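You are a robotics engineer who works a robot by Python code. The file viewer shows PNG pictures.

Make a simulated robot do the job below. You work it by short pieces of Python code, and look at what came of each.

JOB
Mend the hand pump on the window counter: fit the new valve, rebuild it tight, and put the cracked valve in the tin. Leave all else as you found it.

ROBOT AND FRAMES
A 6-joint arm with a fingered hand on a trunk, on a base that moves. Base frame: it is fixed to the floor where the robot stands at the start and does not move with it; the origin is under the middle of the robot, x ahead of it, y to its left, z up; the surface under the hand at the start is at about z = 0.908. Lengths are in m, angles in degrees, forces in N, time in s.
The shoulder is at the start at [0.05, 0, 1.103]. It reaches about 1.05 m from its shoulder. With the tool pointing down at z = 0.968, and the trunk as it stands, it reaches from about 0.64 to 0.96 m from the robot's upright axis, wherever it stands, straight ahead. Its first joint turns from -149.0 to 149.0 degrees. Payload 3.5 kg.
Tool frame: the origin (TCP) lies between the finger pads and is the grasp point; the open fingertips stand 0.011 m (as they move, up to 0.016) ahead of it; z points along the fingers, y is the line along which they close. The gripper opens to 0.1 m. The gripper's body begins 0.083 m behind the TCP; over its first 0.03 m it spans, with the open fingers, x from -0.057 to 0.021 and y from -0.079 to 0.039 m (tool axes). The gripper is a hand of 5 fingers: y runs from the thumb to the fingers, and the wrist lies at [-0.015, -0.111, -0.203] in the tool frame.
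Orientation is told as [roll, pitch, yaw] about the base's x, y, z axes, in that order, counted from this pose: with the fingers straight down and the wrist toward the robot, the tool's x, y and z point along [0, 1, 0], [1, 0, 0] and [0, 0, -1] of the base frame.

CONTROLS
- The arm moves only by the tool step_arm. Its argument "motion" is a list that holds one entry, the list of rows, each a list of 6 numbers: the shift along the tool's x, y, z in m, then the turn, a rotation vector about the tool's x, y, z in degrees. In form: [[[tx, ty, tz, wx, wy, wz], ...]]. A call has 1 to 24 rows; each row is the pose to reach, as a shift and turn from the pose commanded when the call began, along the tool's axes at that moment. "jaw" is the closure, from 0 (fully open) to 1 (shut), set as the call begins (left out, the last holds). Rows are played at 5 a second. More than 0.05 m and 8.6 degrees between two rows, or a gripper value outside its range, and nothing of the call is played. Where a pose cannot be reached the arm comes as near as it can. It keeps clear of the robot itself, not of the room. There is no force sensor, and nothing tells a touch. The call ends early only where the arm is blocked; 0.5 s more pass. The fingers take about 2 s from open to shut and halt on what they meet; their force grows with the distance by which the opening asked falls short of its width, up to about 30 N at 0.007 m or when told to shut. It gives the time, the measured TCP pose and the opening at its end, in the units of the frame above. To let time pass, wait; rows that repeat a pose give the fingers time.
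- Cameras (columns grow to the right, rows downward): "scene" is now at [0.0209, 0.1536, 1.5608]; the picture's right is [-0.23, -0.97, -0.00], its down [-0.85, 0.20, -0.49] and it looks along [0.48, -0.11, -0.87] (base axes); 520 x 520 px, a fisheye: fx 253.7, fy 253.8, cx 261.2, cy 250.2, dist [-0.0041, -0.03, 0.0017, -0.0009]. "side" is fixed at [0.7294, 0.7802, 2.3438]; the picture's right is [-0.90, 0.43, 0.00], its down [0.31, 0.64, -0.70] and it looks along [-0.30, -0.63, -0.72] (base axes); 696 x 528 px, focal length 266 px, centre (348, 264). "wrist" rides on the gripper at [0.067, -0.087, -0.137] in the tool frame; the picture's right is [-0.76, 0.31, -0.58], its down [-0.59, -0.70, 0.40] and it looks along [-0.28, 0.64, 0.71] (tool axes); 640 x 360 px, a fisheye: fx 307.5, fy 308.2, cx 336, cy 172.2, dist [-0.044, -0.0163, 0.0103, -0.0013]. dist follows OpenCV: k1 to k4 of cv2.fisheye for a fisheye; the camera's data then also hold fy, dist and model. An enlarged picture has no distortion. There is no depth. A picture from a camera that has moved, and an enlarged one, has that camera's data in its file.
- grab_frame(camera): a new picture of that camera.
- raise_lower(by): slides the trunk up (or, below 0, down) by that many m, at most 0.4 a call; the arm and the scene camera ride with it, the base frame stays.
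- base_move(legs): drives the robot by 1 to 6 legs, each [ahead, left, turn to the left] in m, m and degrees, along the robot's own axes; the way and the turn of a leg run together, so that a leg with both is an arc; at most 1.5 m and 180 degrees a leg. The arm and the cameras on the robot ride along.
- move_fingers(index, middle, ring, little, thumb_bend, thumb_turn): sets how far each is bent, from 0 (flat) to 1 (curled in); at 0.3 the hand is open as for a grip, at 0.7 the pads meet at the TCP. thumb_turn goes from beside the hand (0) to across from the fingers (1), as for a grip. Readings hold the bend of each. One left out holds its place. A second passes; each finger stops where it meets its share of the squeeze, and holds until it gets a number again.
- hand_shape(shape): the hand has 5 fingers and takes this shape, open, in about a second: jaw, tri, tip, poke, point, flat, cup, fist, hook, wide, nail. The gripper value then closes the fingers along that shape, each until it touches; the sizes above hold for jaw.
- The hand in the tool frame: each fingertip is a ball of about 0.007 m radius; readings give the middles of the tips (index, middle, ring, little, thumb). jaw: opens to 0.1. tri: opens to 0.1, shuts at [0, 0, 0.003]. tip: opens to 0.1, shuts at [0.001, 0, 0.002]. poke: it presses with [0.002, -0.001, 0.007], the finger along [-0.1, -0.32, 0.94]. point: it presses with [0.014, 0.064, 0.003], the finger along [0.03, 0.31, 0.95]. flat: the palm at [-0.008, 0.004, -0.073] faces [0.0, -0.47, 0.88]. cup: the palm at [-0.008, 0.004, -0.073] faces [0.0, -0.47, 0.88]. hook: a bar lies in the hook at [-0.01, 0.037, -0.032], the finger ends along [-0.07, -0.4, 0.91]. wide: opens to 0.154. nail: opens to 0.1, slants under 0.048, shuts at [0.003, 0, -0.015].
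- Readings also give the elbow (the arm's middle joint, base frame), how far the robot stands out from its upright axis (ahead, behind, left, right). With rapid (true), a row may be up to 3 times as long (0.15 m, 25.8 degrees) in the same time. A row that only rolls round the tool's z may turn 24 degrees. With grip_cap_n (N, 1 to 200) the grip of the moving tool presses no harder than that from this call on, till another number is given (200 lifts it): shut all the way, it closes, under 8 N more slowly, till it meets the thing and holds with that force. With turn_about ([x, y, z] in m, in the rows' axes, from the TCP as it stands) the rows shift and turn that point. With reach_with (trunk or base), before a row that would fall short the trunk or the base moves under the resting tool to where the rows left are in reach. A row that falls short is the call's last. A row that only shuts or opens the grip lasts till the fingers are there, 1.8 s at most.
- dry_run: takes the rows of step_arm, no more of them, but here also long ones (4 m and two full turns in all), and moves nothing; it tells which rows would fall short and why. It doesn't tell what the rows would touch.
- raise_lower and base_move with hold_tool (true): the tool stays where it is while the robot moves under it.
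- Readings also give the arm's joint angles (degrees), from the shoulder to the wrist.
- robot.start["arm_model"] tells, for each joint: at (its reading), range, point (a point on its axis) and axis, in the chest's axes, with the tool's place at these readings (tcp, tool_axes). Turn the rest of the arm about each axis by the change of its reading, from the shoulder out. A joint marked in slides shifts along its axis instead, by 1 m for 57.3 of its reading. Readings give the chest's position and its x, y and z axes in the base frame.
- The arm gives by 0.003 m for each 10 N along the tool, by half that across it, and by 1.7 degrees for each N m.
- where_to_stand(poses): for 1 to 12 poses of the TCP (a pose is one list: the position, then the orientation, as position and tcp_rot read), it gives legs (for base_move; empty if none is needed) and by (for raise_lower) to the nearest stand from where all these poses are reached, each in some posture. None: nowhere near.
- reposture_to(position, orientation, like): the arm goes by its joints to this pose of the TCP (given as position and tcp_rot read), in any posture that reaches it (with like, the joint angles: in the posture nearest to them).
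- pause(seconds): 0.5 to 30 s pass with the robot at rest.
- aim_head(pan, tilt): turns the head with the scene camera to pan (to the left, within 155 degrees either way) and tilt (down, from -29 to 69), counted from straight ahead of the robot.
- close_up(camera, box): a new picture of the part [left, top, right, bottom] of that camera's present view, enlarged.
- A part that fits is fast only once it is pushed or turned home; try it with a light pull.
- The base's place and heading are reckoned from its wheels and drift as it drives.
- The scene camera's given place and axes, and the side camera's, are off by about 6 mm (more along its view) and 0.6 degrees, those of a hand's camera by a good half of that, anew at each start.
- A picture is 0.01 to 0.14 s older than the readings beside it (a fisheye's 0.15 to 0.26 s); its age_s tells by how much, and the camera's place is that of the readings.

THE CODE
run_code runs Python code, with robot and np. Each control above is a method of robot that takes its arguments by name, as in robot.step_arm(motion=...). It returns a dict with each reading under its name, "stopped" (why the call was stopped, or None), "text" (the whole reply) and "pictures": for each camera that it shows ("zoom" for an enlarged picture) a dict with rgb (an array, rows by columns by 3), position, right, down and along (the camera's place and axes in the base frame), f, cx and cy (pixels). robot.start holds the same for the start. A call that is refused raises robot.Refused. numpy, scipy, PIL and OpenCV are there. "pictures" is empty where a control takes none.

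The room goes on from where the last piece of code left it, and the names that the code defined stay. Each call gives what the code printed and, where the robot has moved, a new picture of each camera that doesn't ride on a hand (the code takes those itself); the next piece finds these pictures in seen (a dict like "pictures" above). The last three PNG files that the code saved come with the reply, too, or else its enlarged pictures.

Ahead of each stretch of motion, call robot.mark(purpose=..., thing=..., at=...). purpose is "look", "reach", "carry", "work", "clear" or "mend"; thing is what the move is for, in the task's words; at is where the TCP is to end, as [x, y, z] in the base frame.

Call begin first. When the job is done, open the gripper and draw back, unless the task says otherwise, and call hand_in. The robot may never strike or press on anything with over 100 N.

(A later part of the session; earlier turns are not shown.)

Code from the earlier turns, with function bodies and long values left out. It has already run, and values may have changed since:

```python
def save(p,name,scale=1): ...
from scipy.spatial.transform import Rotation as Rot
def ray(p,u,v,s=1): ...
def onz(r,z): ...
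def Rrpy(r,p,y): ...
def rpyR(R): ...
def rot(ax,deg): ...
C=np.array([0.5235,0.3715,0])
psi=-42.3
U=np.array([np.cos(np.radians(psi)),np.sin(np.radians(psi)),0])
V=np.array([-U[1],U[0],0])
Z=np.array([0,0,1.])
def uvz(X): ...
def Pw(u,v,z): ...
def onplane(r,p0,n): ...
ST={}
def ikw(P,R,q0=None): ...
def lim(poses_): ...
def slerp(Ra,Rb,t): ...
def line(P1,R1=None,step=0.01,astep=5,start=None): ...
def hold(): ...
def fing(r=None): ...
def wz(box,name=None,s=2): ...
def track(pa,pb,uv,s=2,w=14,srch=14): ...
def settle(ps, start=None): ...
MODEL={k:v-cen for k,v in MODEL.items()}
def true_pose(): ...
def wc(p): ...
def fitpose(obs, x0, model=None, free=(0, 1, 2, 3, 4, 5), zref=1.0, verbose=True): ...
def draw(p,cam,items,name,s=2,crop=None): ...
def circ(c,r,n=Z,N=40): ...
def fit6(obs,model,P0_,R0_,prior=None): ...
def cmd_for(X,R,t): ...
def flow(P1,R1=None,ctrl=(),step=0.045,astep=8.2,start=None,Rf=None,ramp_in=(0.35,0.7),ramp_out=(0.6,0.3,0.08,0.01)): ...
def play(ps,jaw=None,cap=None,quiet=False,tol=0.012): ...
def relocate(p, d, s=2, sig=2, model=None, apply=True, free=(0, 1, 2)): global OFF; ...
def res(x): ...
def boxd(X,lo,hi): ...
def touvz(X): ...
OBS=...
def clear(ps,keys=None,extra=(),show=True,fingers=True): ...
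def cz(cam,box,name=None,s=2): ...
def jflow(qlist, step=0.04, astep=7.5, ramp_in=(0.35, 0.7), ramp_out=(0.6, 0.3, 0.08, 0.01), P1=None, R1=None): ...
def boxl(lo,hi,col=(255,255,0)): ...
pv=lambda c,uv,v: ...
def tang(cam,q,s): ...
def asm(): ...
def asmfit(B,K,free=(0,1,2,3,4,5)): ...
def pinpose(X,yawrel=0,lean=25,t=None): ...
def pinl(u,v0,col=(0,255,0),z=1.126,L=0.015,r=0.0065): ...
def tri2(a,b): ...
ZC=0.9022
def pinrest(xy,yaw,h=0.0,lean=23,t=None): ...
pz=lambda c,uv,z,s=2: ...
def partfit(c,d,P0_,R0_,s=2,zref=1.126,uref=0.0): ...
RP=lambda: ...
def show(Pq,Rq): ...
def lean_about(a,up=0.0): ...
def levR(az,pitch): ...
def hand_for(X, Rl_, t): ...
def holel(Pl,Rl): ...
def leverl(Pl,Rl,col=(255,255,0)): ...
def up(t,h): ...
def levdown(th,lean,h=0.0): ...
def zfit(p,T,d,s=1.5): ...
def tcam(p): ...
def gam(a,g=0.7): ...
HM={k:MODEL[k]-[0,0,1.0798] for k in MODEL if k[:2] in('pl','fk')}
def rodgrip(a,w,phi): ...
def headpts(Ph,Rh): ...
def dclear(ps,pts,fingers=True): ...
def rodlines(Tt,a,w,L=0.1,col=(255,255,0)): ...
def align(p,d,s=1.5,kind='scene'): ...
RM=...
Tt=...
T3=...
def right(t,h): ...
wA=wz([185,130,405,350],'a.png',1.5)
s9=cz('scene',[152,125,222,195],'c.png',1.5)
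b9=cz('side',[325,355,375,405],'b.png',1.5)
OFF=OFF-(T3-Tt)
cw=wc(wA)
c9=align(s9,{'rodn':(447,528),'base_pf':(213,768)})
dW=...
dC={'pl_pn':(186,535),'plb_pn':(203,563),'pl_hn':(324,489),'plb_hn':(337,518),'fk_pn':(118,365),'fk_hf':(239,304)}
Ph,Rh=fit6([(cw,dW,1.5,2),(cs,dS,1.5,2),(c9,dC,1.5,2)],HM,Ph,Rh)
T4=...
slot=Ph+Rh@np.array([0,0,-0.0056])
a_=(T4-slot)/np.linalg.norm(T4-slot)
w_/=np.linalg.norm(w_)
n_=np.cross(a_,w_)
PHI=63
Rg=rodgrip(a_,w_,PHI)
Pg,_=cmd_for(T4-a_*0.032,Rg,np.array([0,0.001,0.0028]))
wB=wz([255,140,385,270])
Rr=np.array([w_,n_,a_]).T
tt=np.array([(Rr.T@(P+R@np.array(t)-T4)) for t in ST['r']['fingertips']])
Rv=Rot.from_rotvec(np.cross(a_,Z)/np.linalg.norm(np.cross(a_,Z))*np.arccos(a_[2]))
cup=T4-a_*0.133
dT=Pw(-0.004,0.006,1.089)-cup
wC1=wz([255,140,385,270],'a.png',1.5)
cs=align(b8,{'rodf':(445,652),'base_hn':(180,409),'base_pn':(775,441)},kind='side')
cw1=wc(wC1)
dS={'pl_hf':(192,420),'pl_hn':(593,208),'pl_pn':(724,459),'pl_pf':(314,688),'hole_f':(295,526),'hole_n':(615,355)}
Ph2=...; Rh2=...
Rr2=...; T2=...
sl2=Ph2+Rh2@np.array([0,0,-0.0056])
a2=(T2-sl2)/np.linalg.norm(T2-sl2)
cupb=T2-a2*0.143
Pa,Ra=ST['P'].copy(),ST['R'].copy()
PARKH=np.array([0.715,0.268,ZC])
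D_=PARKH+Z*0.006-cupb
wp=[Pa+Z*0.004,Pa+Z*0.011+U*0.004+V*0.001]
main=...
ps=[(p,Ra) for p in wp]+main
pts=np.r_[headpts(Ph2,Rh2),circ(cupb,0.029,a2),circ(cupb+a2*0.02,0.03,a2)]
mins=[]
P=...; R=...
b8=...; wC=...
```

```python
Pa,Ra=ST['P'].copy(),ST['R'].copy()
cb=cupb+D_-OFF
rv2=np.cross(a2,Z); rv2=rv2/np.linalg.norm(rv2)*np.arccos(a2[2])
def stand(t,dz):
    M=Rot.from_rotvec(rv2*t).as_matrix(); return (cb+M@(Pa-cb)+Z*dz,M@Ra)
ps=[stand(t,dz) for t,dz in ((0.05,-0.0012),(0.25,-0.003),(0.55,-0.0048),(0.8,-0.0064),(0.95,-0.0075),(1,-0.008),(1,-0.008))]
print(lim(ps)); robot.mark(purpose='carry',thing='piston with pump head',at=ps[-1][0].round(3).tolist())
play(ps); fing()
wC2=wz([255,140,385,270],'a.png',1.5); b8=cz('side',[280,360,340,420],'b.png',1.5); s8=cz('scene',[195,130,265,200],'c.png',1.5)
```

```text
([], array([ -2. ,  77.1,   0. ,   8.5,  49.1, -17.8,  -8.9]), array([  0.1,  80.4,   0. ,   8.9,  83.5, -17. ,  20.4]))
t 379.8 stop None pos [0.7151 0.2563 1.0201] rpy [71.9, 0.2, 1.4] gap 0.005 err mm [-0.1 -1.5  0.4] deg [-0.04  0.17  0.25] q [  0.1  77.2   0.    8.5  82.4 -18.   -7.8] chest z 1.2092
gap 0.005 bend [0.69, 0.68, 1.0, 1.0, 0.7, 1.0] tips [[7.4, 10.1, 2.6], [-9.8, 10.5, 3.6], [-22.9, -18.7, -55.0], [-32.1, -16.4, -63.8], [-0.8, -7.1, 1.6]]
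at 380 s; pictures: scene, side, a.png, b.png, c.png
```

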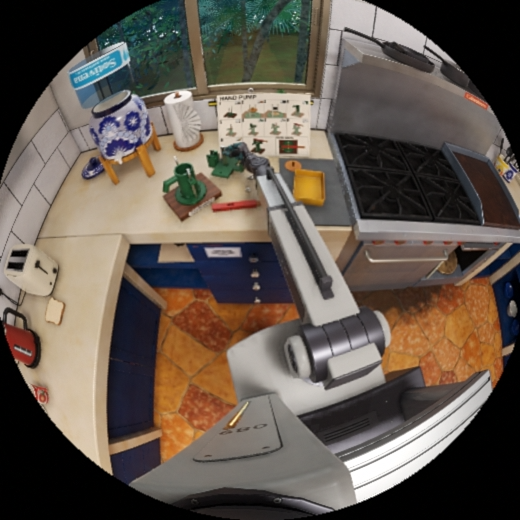

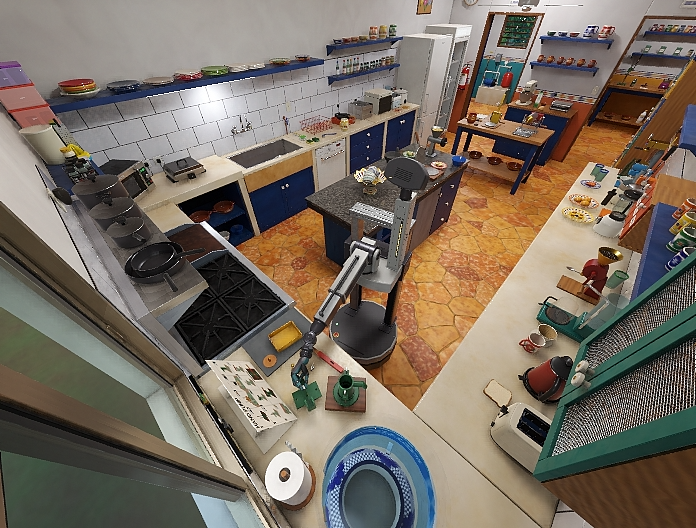

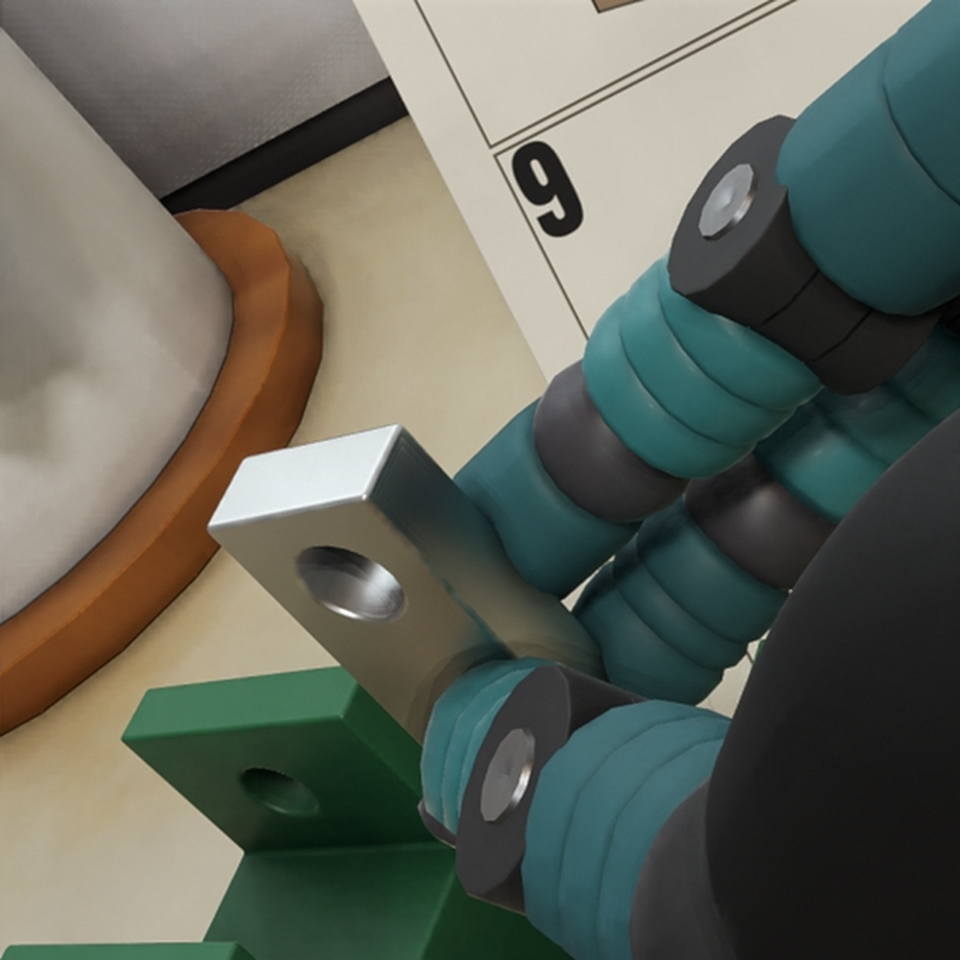

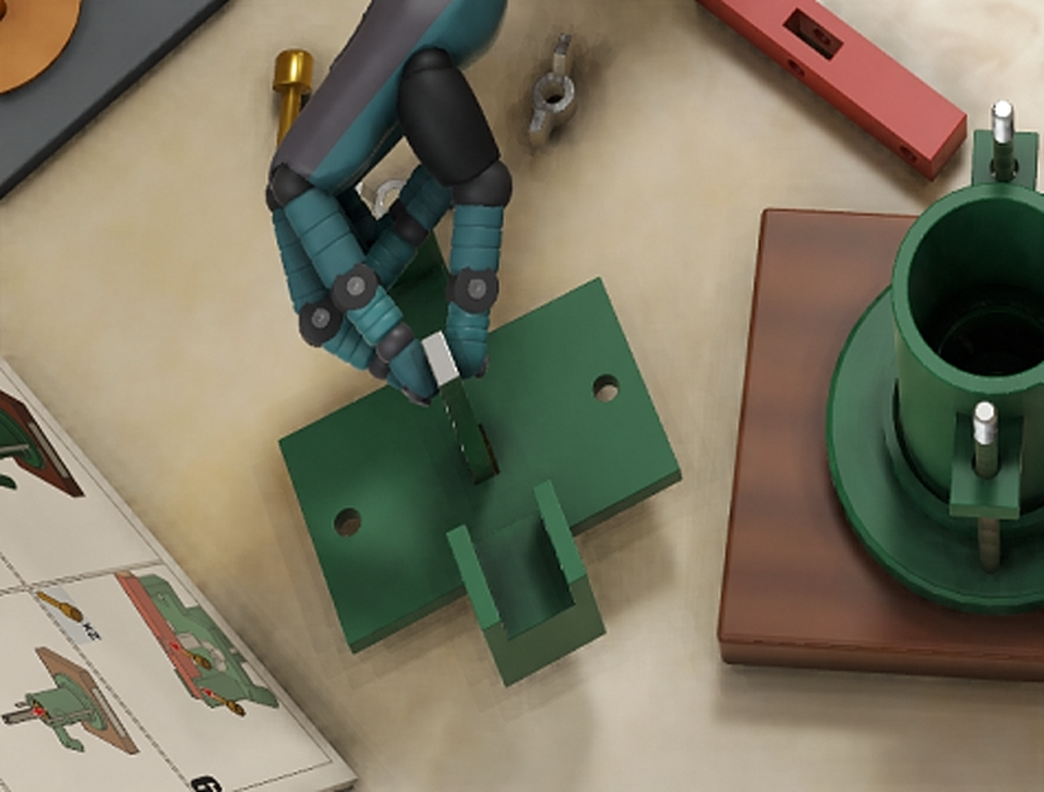

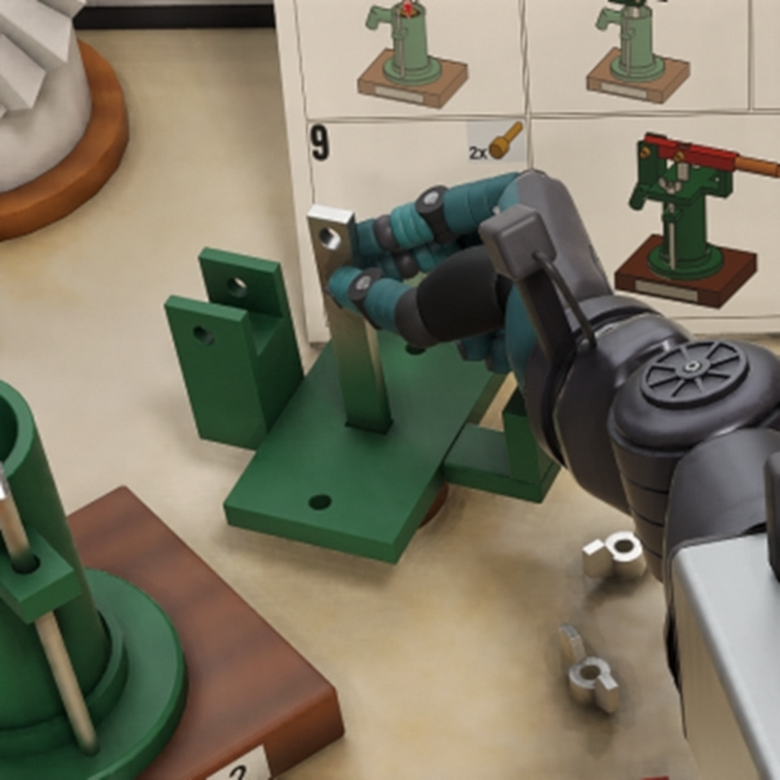

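```python
HEADPARK=(ST['P'].copy(),ST['R'].copy(),OFF.copy())
robot.mark(purpose='clear',thing='piston with pump head',at=(ST['P']+[0,-0.03,0.04]).round(3).tolist())
play(hold(),jaw=0.6); fing()
wHP=wz([185,130,405,350],'a.png',1.5); wHP['T']=true_pose(); s8=cz('scene',[195,130,265,200],'c.png',1.5)
for k in ('fork','plate','stop','prod'): OBS.pop(k)
OBS['lugf']=OBS['lug']; OBS.pop('lugf')
BETA=16; Rb=Rrpy(0,0,psi+BETA)@rot([0,1,0],-10)@rot([1,0,0],-2.5)
TB=np.array([0,0.001,0.003]); Pb,_=cmd_for(Pw(0,0,1.0548),Rb,TB)
for t in ([0,-0.0415,0.003],[0.0089,0.0415,0.003],[-0.0089,0.0415,0.003]): print((uvz(Pb+OFF+Rb@np.array(t))*1000).round(1))
Ppre=Pb+Z*0.05
HPpts=np.r_[headpts(np.array([0.715,0.268,0.9415]),rot([0,0,1],-88)),[[0.715,0.268,z] for z in np.linspace(0.94,1.046,12)]]
P0,R0_=ST['P'].copy(),ST['R'].copy()
def Rf(t): return slerp(R0_,Rb,np.clip((t-0.08)/0.92,0,1))
ps=flow(Ppre,Rb,ctrl=[P0+[0,-0.05,0.07],P0+[-0.06,-0.02,0.2],Ppre+[0.02,0,0.08]],Rf=Rf)
print(len(ps),lim(ps+[(Pb,Rb)])); print(dclear(ps,HPpts,0.04)); clear(ps,fingers=0.055); print([ikw(*p).round(0)[4:].tolist() for p in ps[::2]])
```

```text
t 382.3 stop None pos [0.7144 0.2582 1.0178] rpy [71.9, 0.2, 1.4] gap 0.0422 err mm [-0.8  0.4 -1.9] deg [-0.04  0.17  0.25] q [  0.   77.    0.    8.6  83.1 -17.9  -8.4] chest z 1.2092
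gap 0.0422 bend [0.54, 0.54, 0.94, 0.96, 0.53, 1.0] tips [[7.5, 27.0, 4.3], [-8.6, 26.5, 3.6], [-22.7, -16.2, -41.0], [-34.2, -15.3, -49.0], [-0.3, -28.2, 2.2]]
[ -40.7  -12.  1053. ]
[  36.4   19.9 1055. ]
[  41.2    3.  1058.1]
15 ([], array([-30.2,  78.1,   0. ,   6.4, -40.7, -95.3,  -5.6]), array([  0.8, 103. ,   0. ,  15.3,  80.2, -18.4,  71.7]))
[(27, 18), (34, 11), (39, 11), (54, 14), (73, 14), (93, 14), (112, 14), (130, 14), (145, 14), (155, 11), (161, 11), (162, 8), (158, 8), (157, 8), (157, 8)]
{'rodn': (51, 11, 20), 'rodf': (46, 14, 8), 'barrel': (29, 14, 20), 'spout': (35, 14, 20)}
[[80.0, -18.0, -6.0], [32.0, -24.0, 37.0], [-1.0, -41.0, 61.0], [-17.0, -60.0, 68.0], [-29.0, -77.0, 71.0], [143.0, 90.0, -110.0], [140.0, 95.0, -111.0], [139.0, 95.0, -111.0]]
at 382 s; pictures: scene, side, a.png, c.png
```

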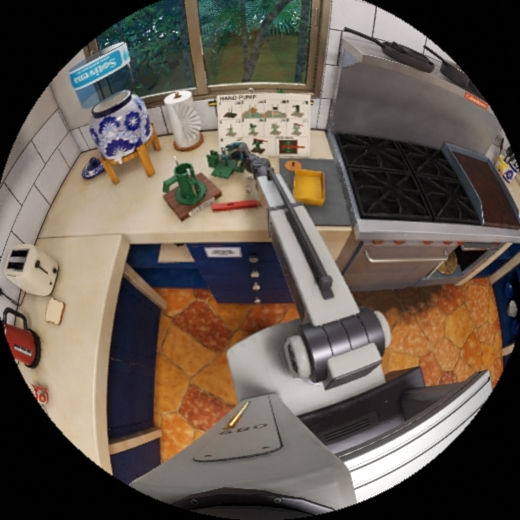

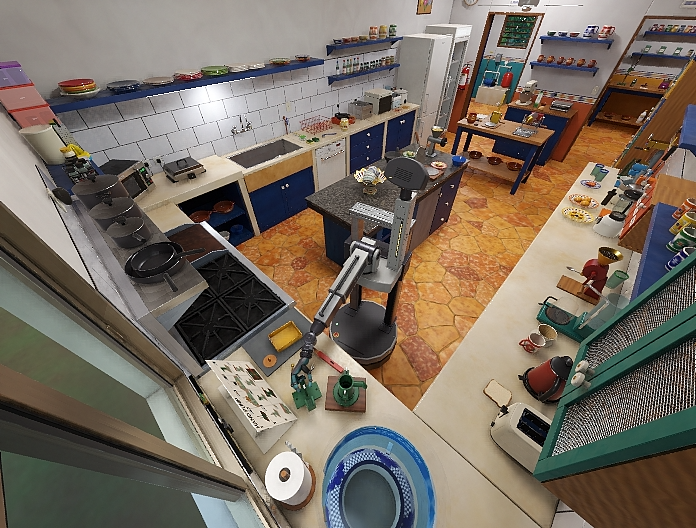

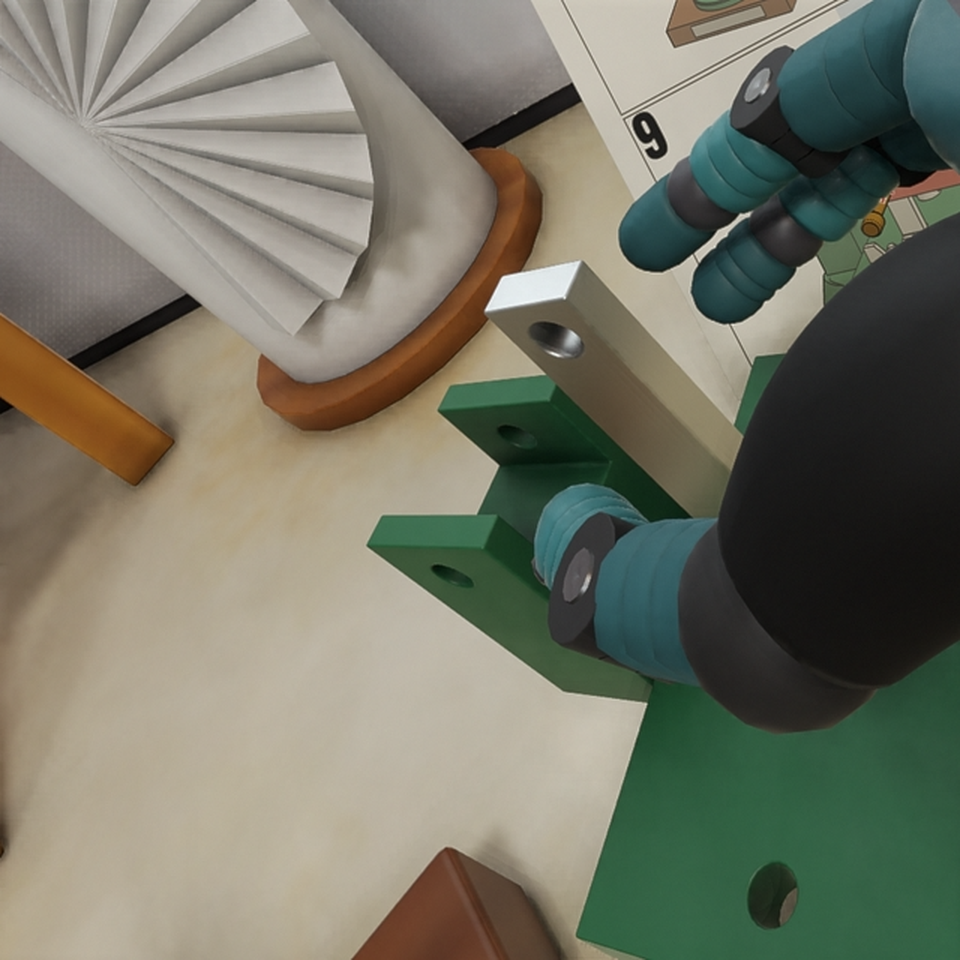

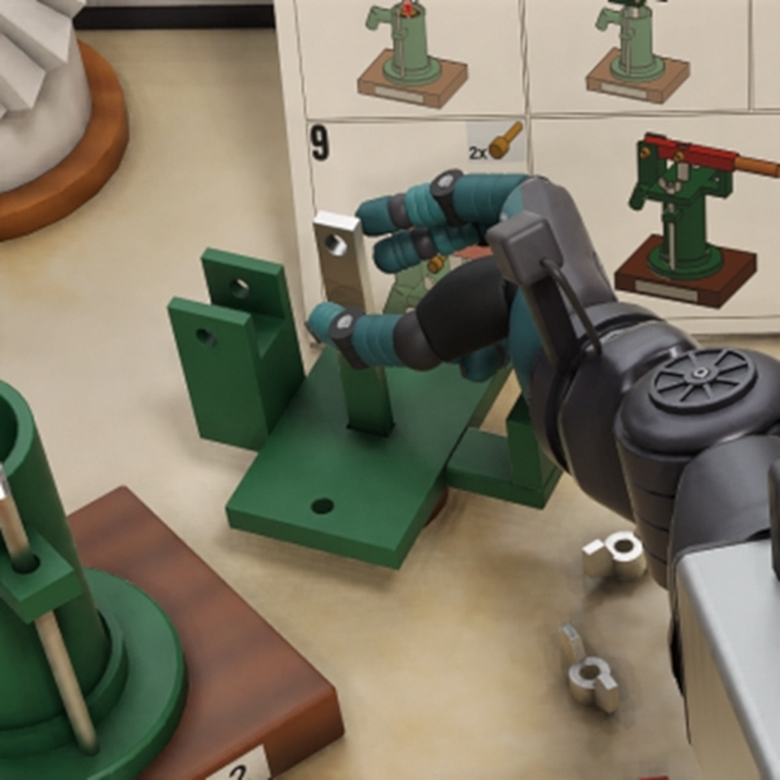

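```python
Rb=Rrpy(0,0,psi+BETA)@rot([0,1,0],-10)@rot([1,0,0],2.5)
Pb,_=cmd_for(Pw(0,0,1.0552),Rb,TB)
for t in ([0,-0.0415,0.003],[0.0089,0.0415,0.003],[-0.0089,0.0415,0.003]): print((uvz(Pb+OFF+Rb@np.array(t))*1000).round(1))
Ppre=Pb+Z*0.045
ps=flow(Ppre,Rb,ctrl=[P0+[0,-0.05,0.07],P0+[-0.06,-0.02,0.2],Ppre+[0.02,0,0.08]],Rf=Rf,astep=7)
print(len(ps),lim(ps+[(Pb,Rb),(Pb+Z*0.08,Rb)]))
robot.mark(purpose='reach',thing='pump barrel',at=Pb.round(3).tolist())
play(ps,jaw=0.05); fing()
wA=wz([130,100,400,360],'a.png',1.5); wA['T']=true_pose()
def barl(dz=0,c=(255,255,0)): return [(circ(Pw(0,0,1.0685+dz),r),c) for r in (0.036,0.031)]+[(circ(Pw(0,s*0.0516,1.0984),0.004),(255,0,255)) for s in (-1,1)]+boxl([-0.0117,-0.0655,1.0455+dz],[0.0117,0.0655,1.0455+dz])
draw(wA,wc(wA),barl(),'c.png',1.5)
```

```text
[ -40.9  -11.4 1057. ]
[  36.6   19.3 1051.9]
[  41.4    2.4 1055. ]
17 ([], array([-28.9,  78.1,   0. ,   6.6, -36.2, -98.6,  -5.6]), array([  0.9, 103.3,   0. ,  16. ,  80.3, -18.4,  70.4]))
t 386.0 stop None pos [0.5299 0.335  1.1048] rpy [-10.1, 2.7, -12.7] gap 0.0935 err mm [ 0.2 -0.2 -0. ] deg [-0.04  0.25  0.29] q [-28.9  97.8   0.   15.7 -35.8 -96.5  68.1] chest z 1.2097
gap 0.0935 bend [0.32, 0.32, 0.94, 0.96, 0.34, 0.98] tips [[7.8, 52.8, 1.2], [-8.6, 54.1, 4.5], [-22.7, -16.2, -41.0], [-34.2, -15.3, -49.0], [0.0, -55.0, 3.3]]
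at 386 s; pictures: scene, side, a.png, c.png
```

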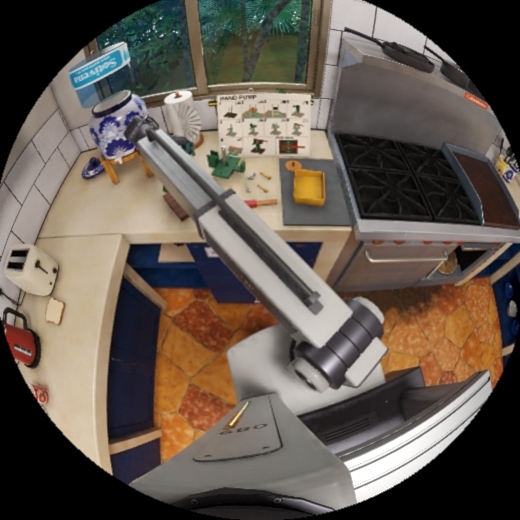

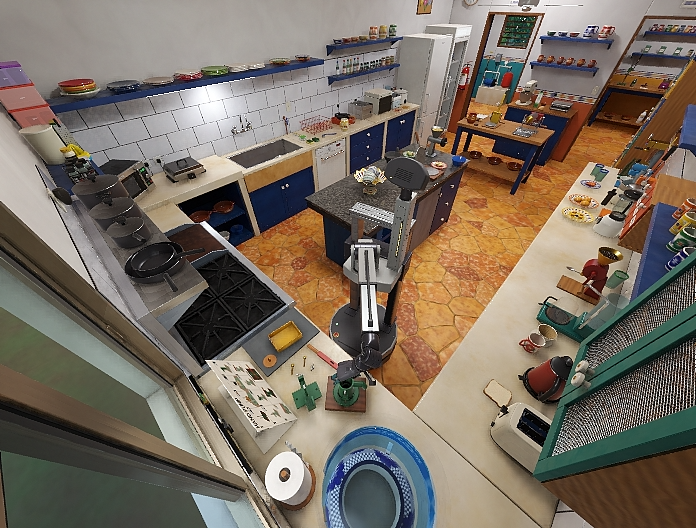

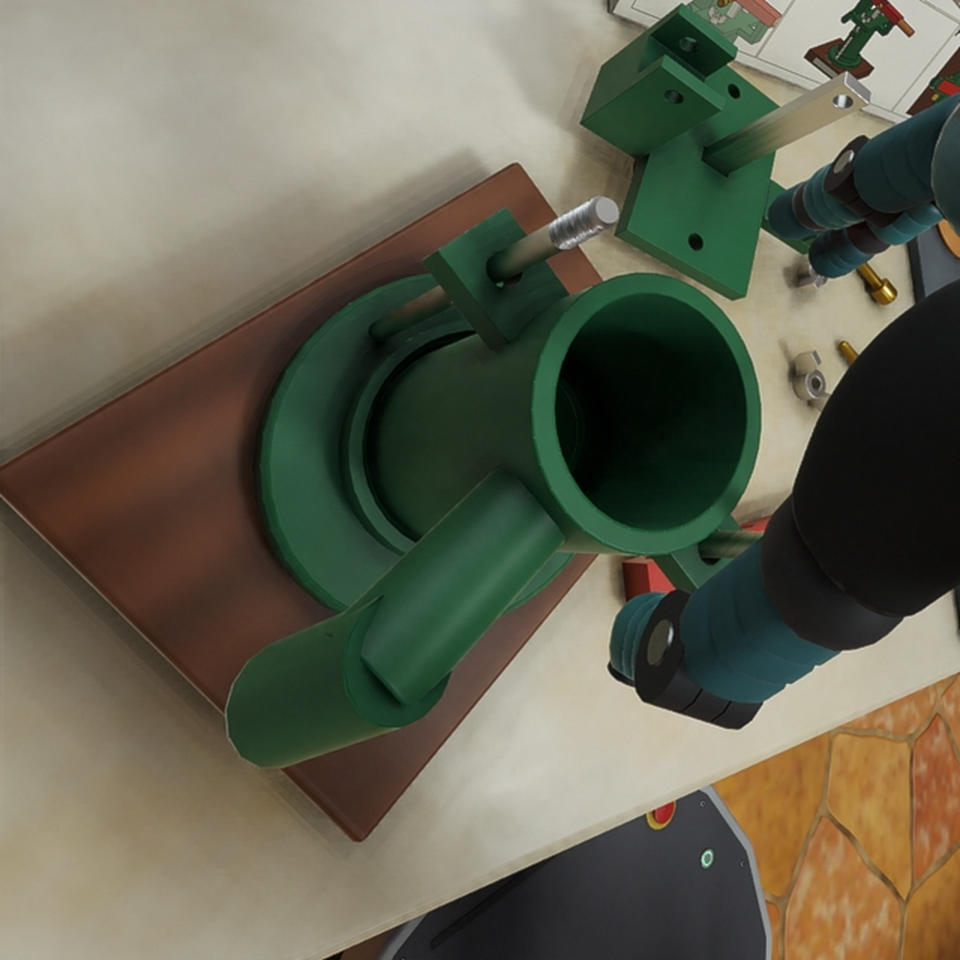

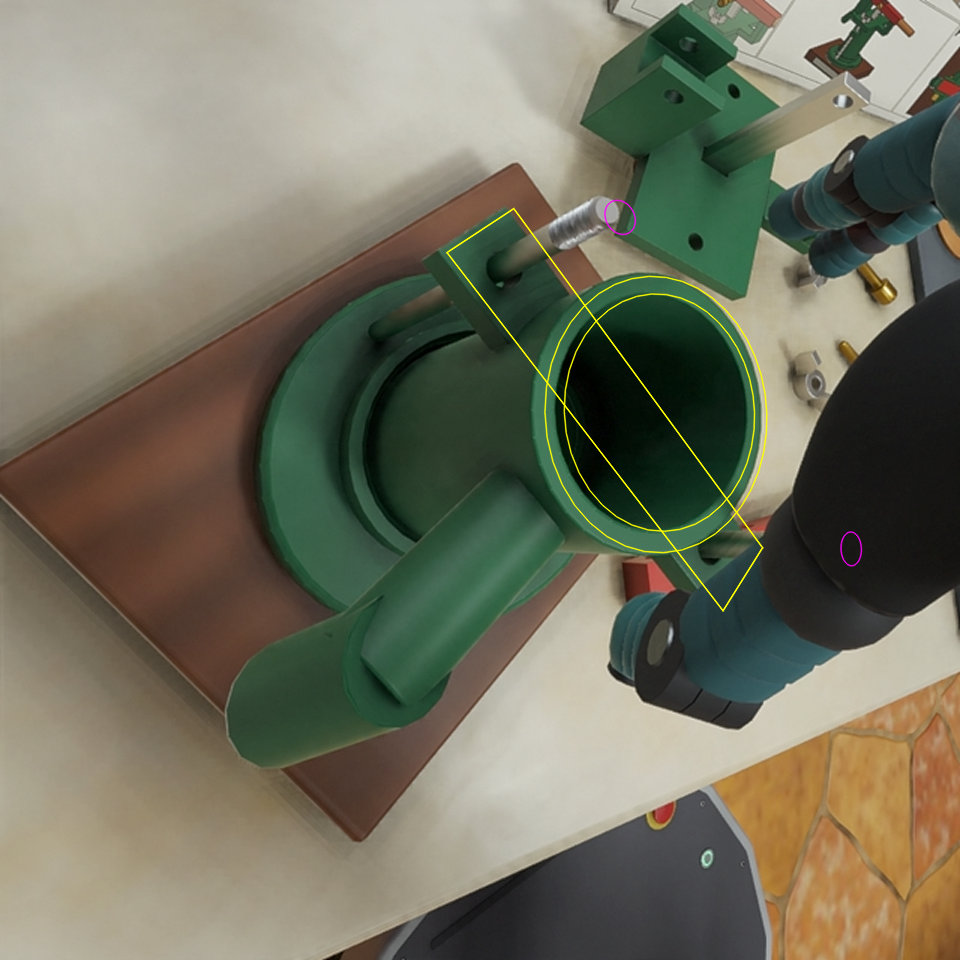

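```python
MODEL['rodf_foot']=np.array([0,0.0516,0.9425]); MODEL['rodn_foot']=np.array([0,-0.0516,0.9425])
relocate(wA,{'rodf':(603,212),'base_hf':(517,162),'base_pf':(-2,468),'base_pn':(360,843),'rodf_foot':(380,331)},s=1.5); cw=wc(wA)
def circfit(cam,uvs,z,s=1.5):
    Q=np.array([uvz(onz(ray(cam,*uv,s),z))[:2] for uv in uvs]); A=np.c_[2*Q,np.ones(len(Q))]; x=np.linalg.lstsq(A,(Q**2).sum(1),rcond=None)[0]
    r=np.sqrt(x[2]+x[0]**2+x[1]**2); print('centre mm',(x[:2]*1000).round(1),'r',round(r*1000,1),'res',((np.linalg.norm(Q-x[:2],axis=1)-r)*1000).round(1)); return x[:2],r
cb_,rb=circfit(cw,[(533,430),(548,505),(590,543),(650,556),(720,525),(755,460),(760,400),(735,325),(690,285),(640,273),(590,287),(550,335)],1.0685)
circfit(cw,[(555,420),(570,480),(610,518),(655,529),(710,505),(742,450),(744,390),(715,325),(660,296),(610,305),(570,345)],1.0685)
for uv in [(438,251),(508,209),(423,262)]: print((uvz(onz(ray(cw,*uv,1.5),1.0455))*1000).round(1))
sp=[(circ(Pw(u,0,1.043),0.011,U),(0,255,255)) for u in (-0.036,-0.06,-0.09)]
draw(wA,cw,barl()+sp+[(circ(Pw(0,0,0.9545),r),(255,0,0)) for r in (0.0405,0.045)],'c.png',1.5)
```

```text
pose [  0.5312   0.3399  -0.0039   0.       0.     -28.5496] rms 2.47 max 6.8
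seen shift u,v,z mm [ 0.4  2.6 -3.9]
OFF [-0.0024  0.0013  0.0023]
centre mm [-0.5 -2.2] r 37.7 res [-0.9  1.6  0.6 -0.6 -0.4 -0.4  0.1  0.8  0.1 -0.2  0.1 -0.7]
centre mm [-0.1 -2.3] r 31.3 res [-0.   0.8  0.  -0.3 -0.4  0.   0.1  0.6 -0.3 -0.4 -0.1]
[ -11.8   64.3 1045.5]
[  12.2   63.5 1045.5]
[ -16.8   64.  1045.5]
at 386 s; pictures: c.png
```

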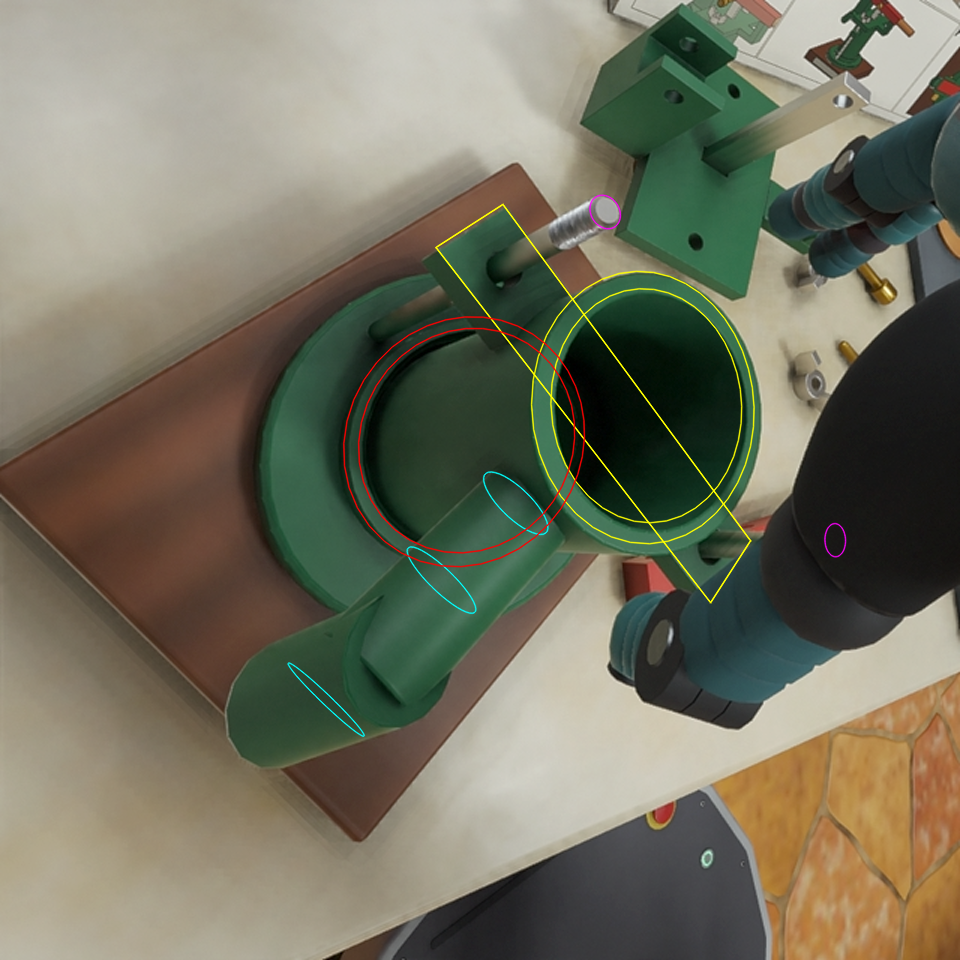

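```python
x=fitpose([(cw,{'rodf':(603,212),'base_hf':(517,162),'base_pf':(-2,468),'base_pn':(360,843),'rodf_foot':(380,331)},1.5,2)],[C[0],C[1],0,0,0,psi])
for a,b in (((495,471),(563,541)),((385,577),(458,660))):
    r1,r2=ray(cw,*a,1.5),ray(cw,*b,1.5); d=r1[1]+r2[1]; d/=np.linalg.norm(d); X=onplane((r1[0],d),Pw(0,-0.002,1),V); print((uvz(X)*1000).round(1),'r',np.linalg.norm(X-r1[0])*np.linalg.norm(r1[1]-r2[1])/2*1000)
bS=cz('side',[325,360,375,410],'b.png',1.5)
c9=align(s9,{'rodn':(447,528),'base_pf':(213,768)})
draw(s9,c9,[(circ(Pw(u,0,1.043),0.013,U),(0,255,255)) for u in (-0.036,-0.06,-0.085)]+[(circ(Pw(0,0,1.0685),0.0375),(255,255,0))],'c.png',1.5)
```

```text
pose [  0.528    0.3385   0.0032  -0.7536  -0.4804 -29.4067] rms 1.38 max 3.2
[ -35.1   -2.  1046.9] r 12.578829828975406
[ -68.6   -2.  1046.2] r 12.528068742031307
align [-1.3  0.9  1.2 -0.9]
at 386 s; pictures: b.png, c.png
```

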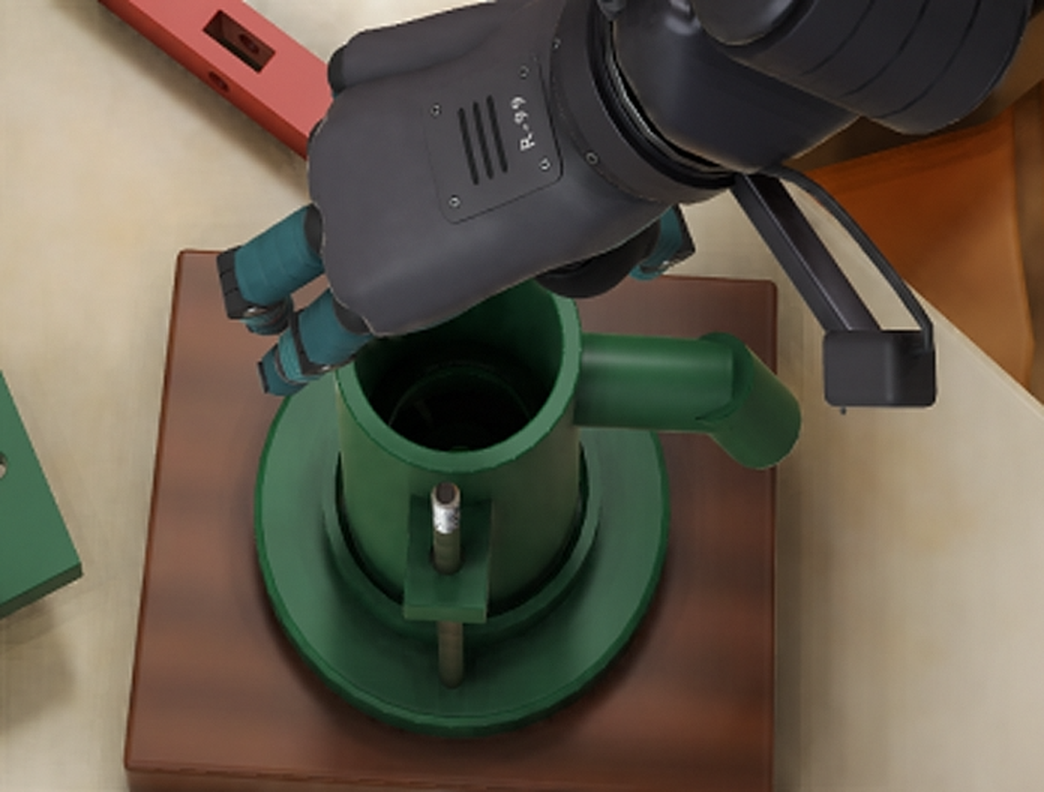

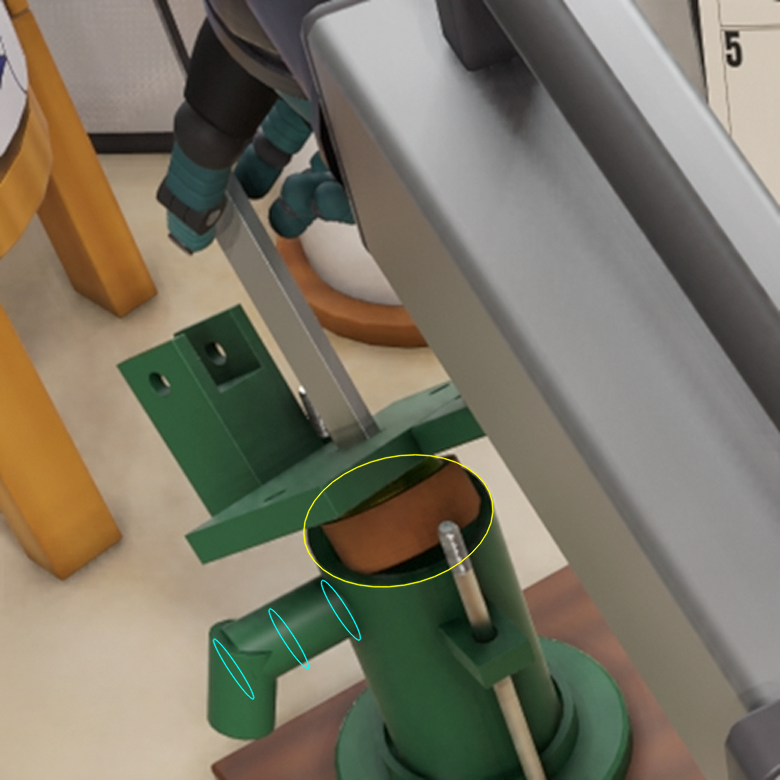

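```python
BETA=25; Rb=Rrpy(0,0,psi+BETA)@rot([0,1,0],-10)@rot([1,0,0],2.5)
Pb,_=cmd_for(Pw(-0.0003,-0.002,1.0527),Rb,TB)
for t in ([0,-0.0425,0.003],[0.0089,0.0425,0.003],[-0.0089,0.0425,0.003]): print((uvz(Pb+OFF+Rb@np.array(t))*1000).round(1))
ps=flow(Pb,Rb,ctrl=[Pb+Z*0.03],step=0.014,astep=3.5,Rf=lambda t,R0_=ST['R'].copy():slerp(R0_,Rb,min(1,t*1.6))); print(len(ps),lim(ps))
play(ps); e0=ST['Pm']-ST['P']
wB0=wz([200,130,400,330],'c.png',1.5); wB0['T']=true_pose(); draw(wB0,wc(wB0),barl(),'c.png',1.5)
play(hold(),jaw=1.0,cap=200); fing(); print('pushed tool xyz',(Rb.T@(ST['Pm']-ST['P']-e0)*1000).round(1))
wB=wz([200,130,400,330],'a.png',1.5); wB['T']=true_pose(); bS=cz('side',[325,360,375,410],'b.png',1.5)
```

```text
[ -39.8  -20.1 1054.6]
[  33.7   23.2 1049.4]
[  41.1    7.3 1052.5]
9 ([], array([-28.9,  94. ,   0. ,  14.5, -35.9, -95.8,  62.6]), array([-28.8,  97.6,   0. ,  15.5, -35.2, -88.1,  67.8]))
t 388.0 stop None pos [0.5288 0.3372 1.0514] rpy [-10.2, 2.6, -3.9] gap 0.0935 err mm [-1.2  1.6 -2. ] deg [-0.18  0.15  0.09] q [-28.8  93.9   0.   14.5 -35.1 -88.2  63. ] chest z 1.2097
t 389.5 stop None pos [0.5291 0.337  1.0517] rpy [-10.2, 2.7, -3.7] gap 0.0711 err mm [-0.9  1.4 -1.7] deg [-0.17  0.25  0.29] q [-28.8  93.9   0.   14.5 -35.1 -88.2  63. ] chest z 1.2097
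gap 0.0711 bend [0.41, 0.43, 0.95, 0.97, 0.41, 1.0] tips [[9.2, 44.1, 3.2], [-8.7, 40.2, 4.2], [-22.2, -16.4, -43.8], [-32.6, -16.5, -50.0], [-1.5, -41.0, 2.5]]
pushed tool xyz [-0.2  0.3 -0.3]
at 390 s; pictures: scene, side, c.png, a.png, b.png
```

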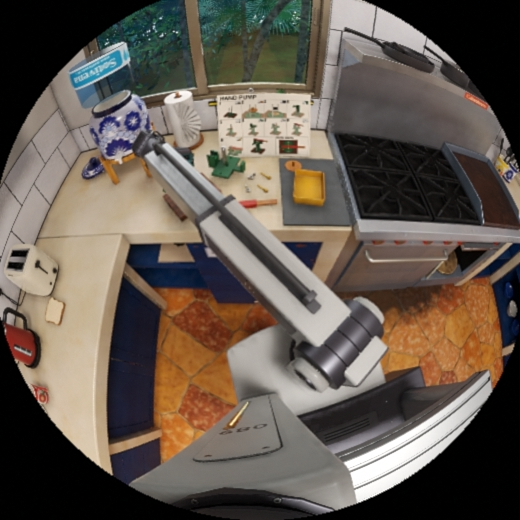

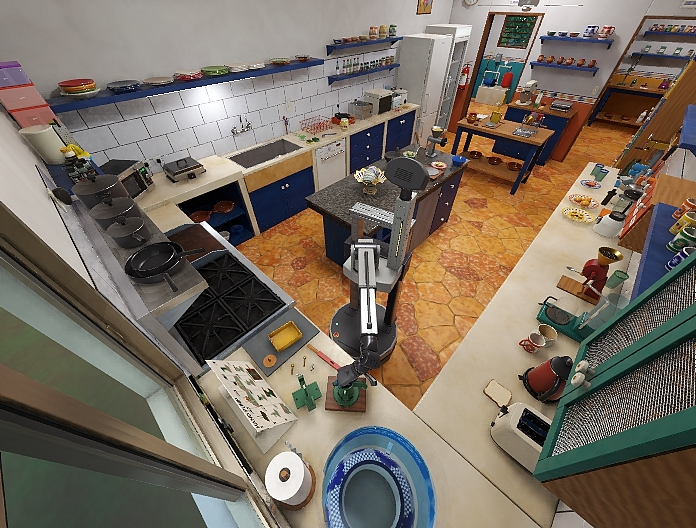

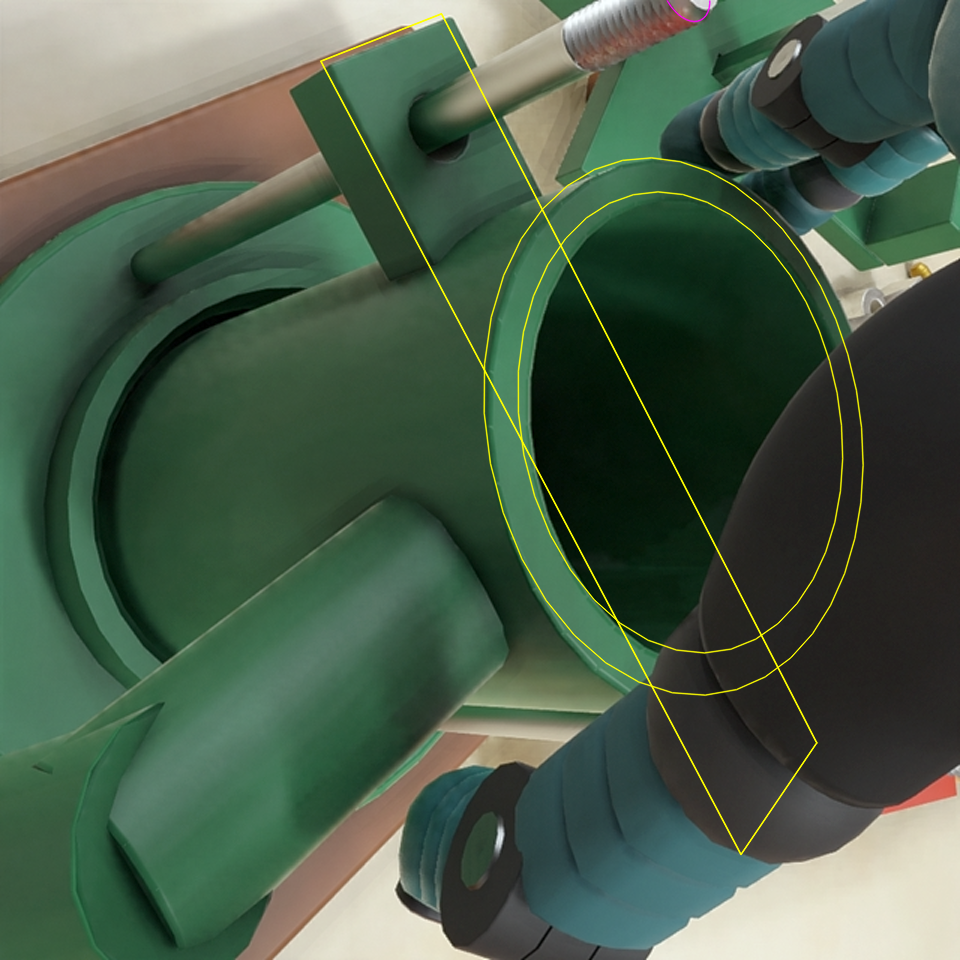

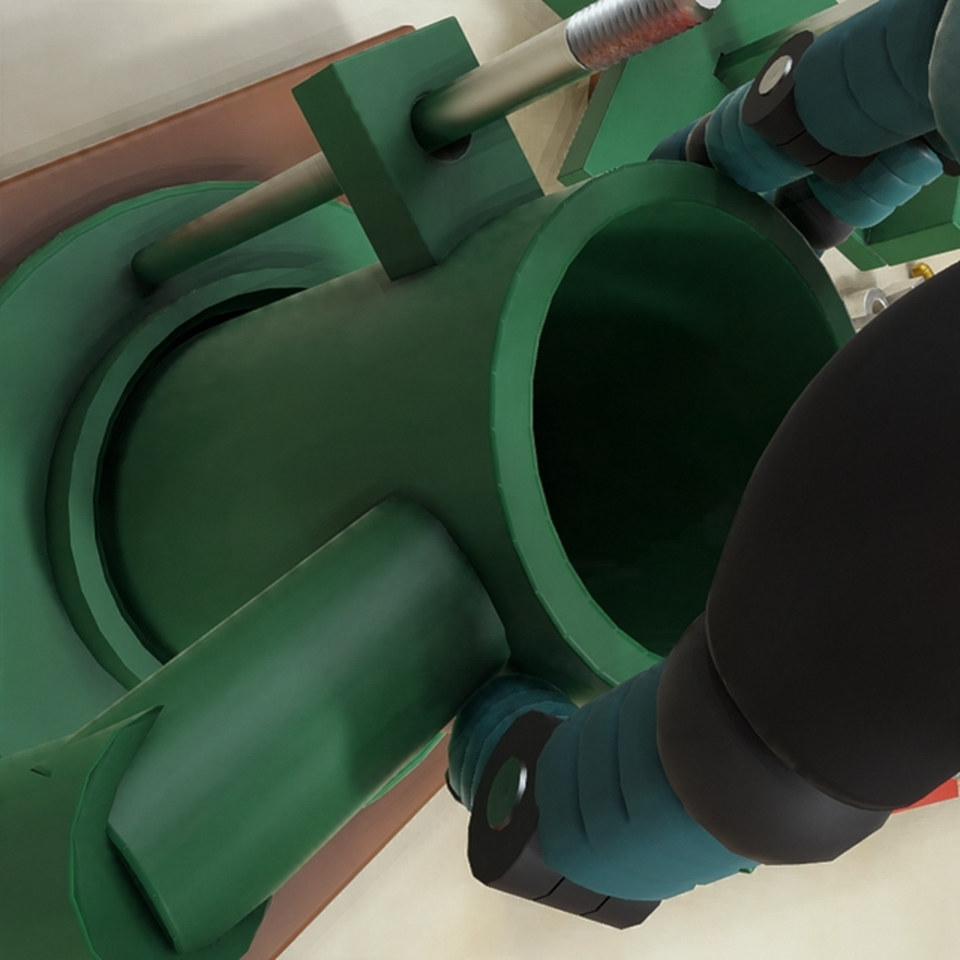

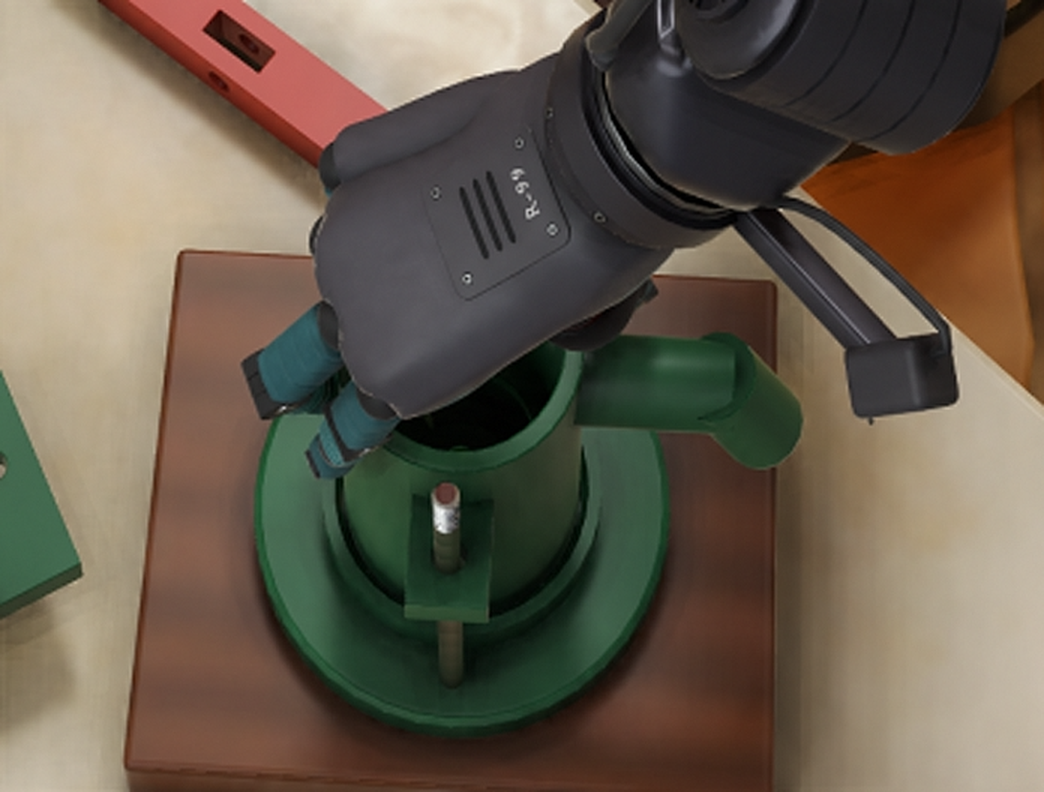

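```python
PBG,RBG=ST['P'].copy(),ST['R'].copy(); BGOFF=OFF.copy()
robot.mark(purpose='carry',thing='pump barrel',at=(PBG+Z*0.075).round(3).tolist())
play([(PBG+Z*h,RBG) for h in (0.0,0.001,0.004,0.009,0.015,0.019,0.0205,0.0207)]); fing()
wC=wz([200,130,400,330],'a.png',1.5); wC['T']=true_pose(); bS=cz('side',[325,360,375,410],'b.png',1.5)
print([track(wB,wC,uv,s=1.5,w=16,srch=50).round(1) for uv in [(330,65),(452,18),(108,828),(530,400),(390,278)]])
```

```text
t 392.2 stop None pos [0.5284 0.3344 1.0729] rpy [-10.4, 2.4, -3.7] gap 0.0604 err mm [-1.6 -1.2 -1.2] deg [-0.39 -0.04  0.3 ] q [-28.9  95.6   0.   14.5 -35.4 -89.6  62. ] chest z 1.2093
gap 0.0604 bend [0.43, 0.44, 1.0, 1.0, 0.46, 0.99] tips [[8.8, 40.6, 3.3], [-8.7, 40.2, 4.2], [-23.4, -19.0, -54.3], [-31.8, -16.9, -62.2], [0.2, -40.9, 4.0]]
Traceback (most recent call last):
  File "code219", line 5, in <module>
    print([track(wB,wC,uv,s=1.5,w=16,srch=50).round(1) for uv in [(330,65),(452,18),(108,828),(530,400),(390,278)]])
           ~~~~~^^^^^^^^^^^^^^^^^^^^^^^^^^^^^
  File "code17", line 9, in track
    m=cv2.matchTemplate(S,T,cv2.TM_CCOEFF_NORMED); j,i=np.unravel_index(m.argmax(),m.shape)
cv2.error: OpenCV(4.12.0) /io/opencv/modules/imgproc/src/templmatch.cpp:587: error: (-215:Assertion failed) corr.rows <= img.rows + templ.rows - 1 && corr.cols <= img.cols + templ.cols - 1 in function 'crossCorr'
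at 392 s; pictures: scene, side, a.png, b.png
```

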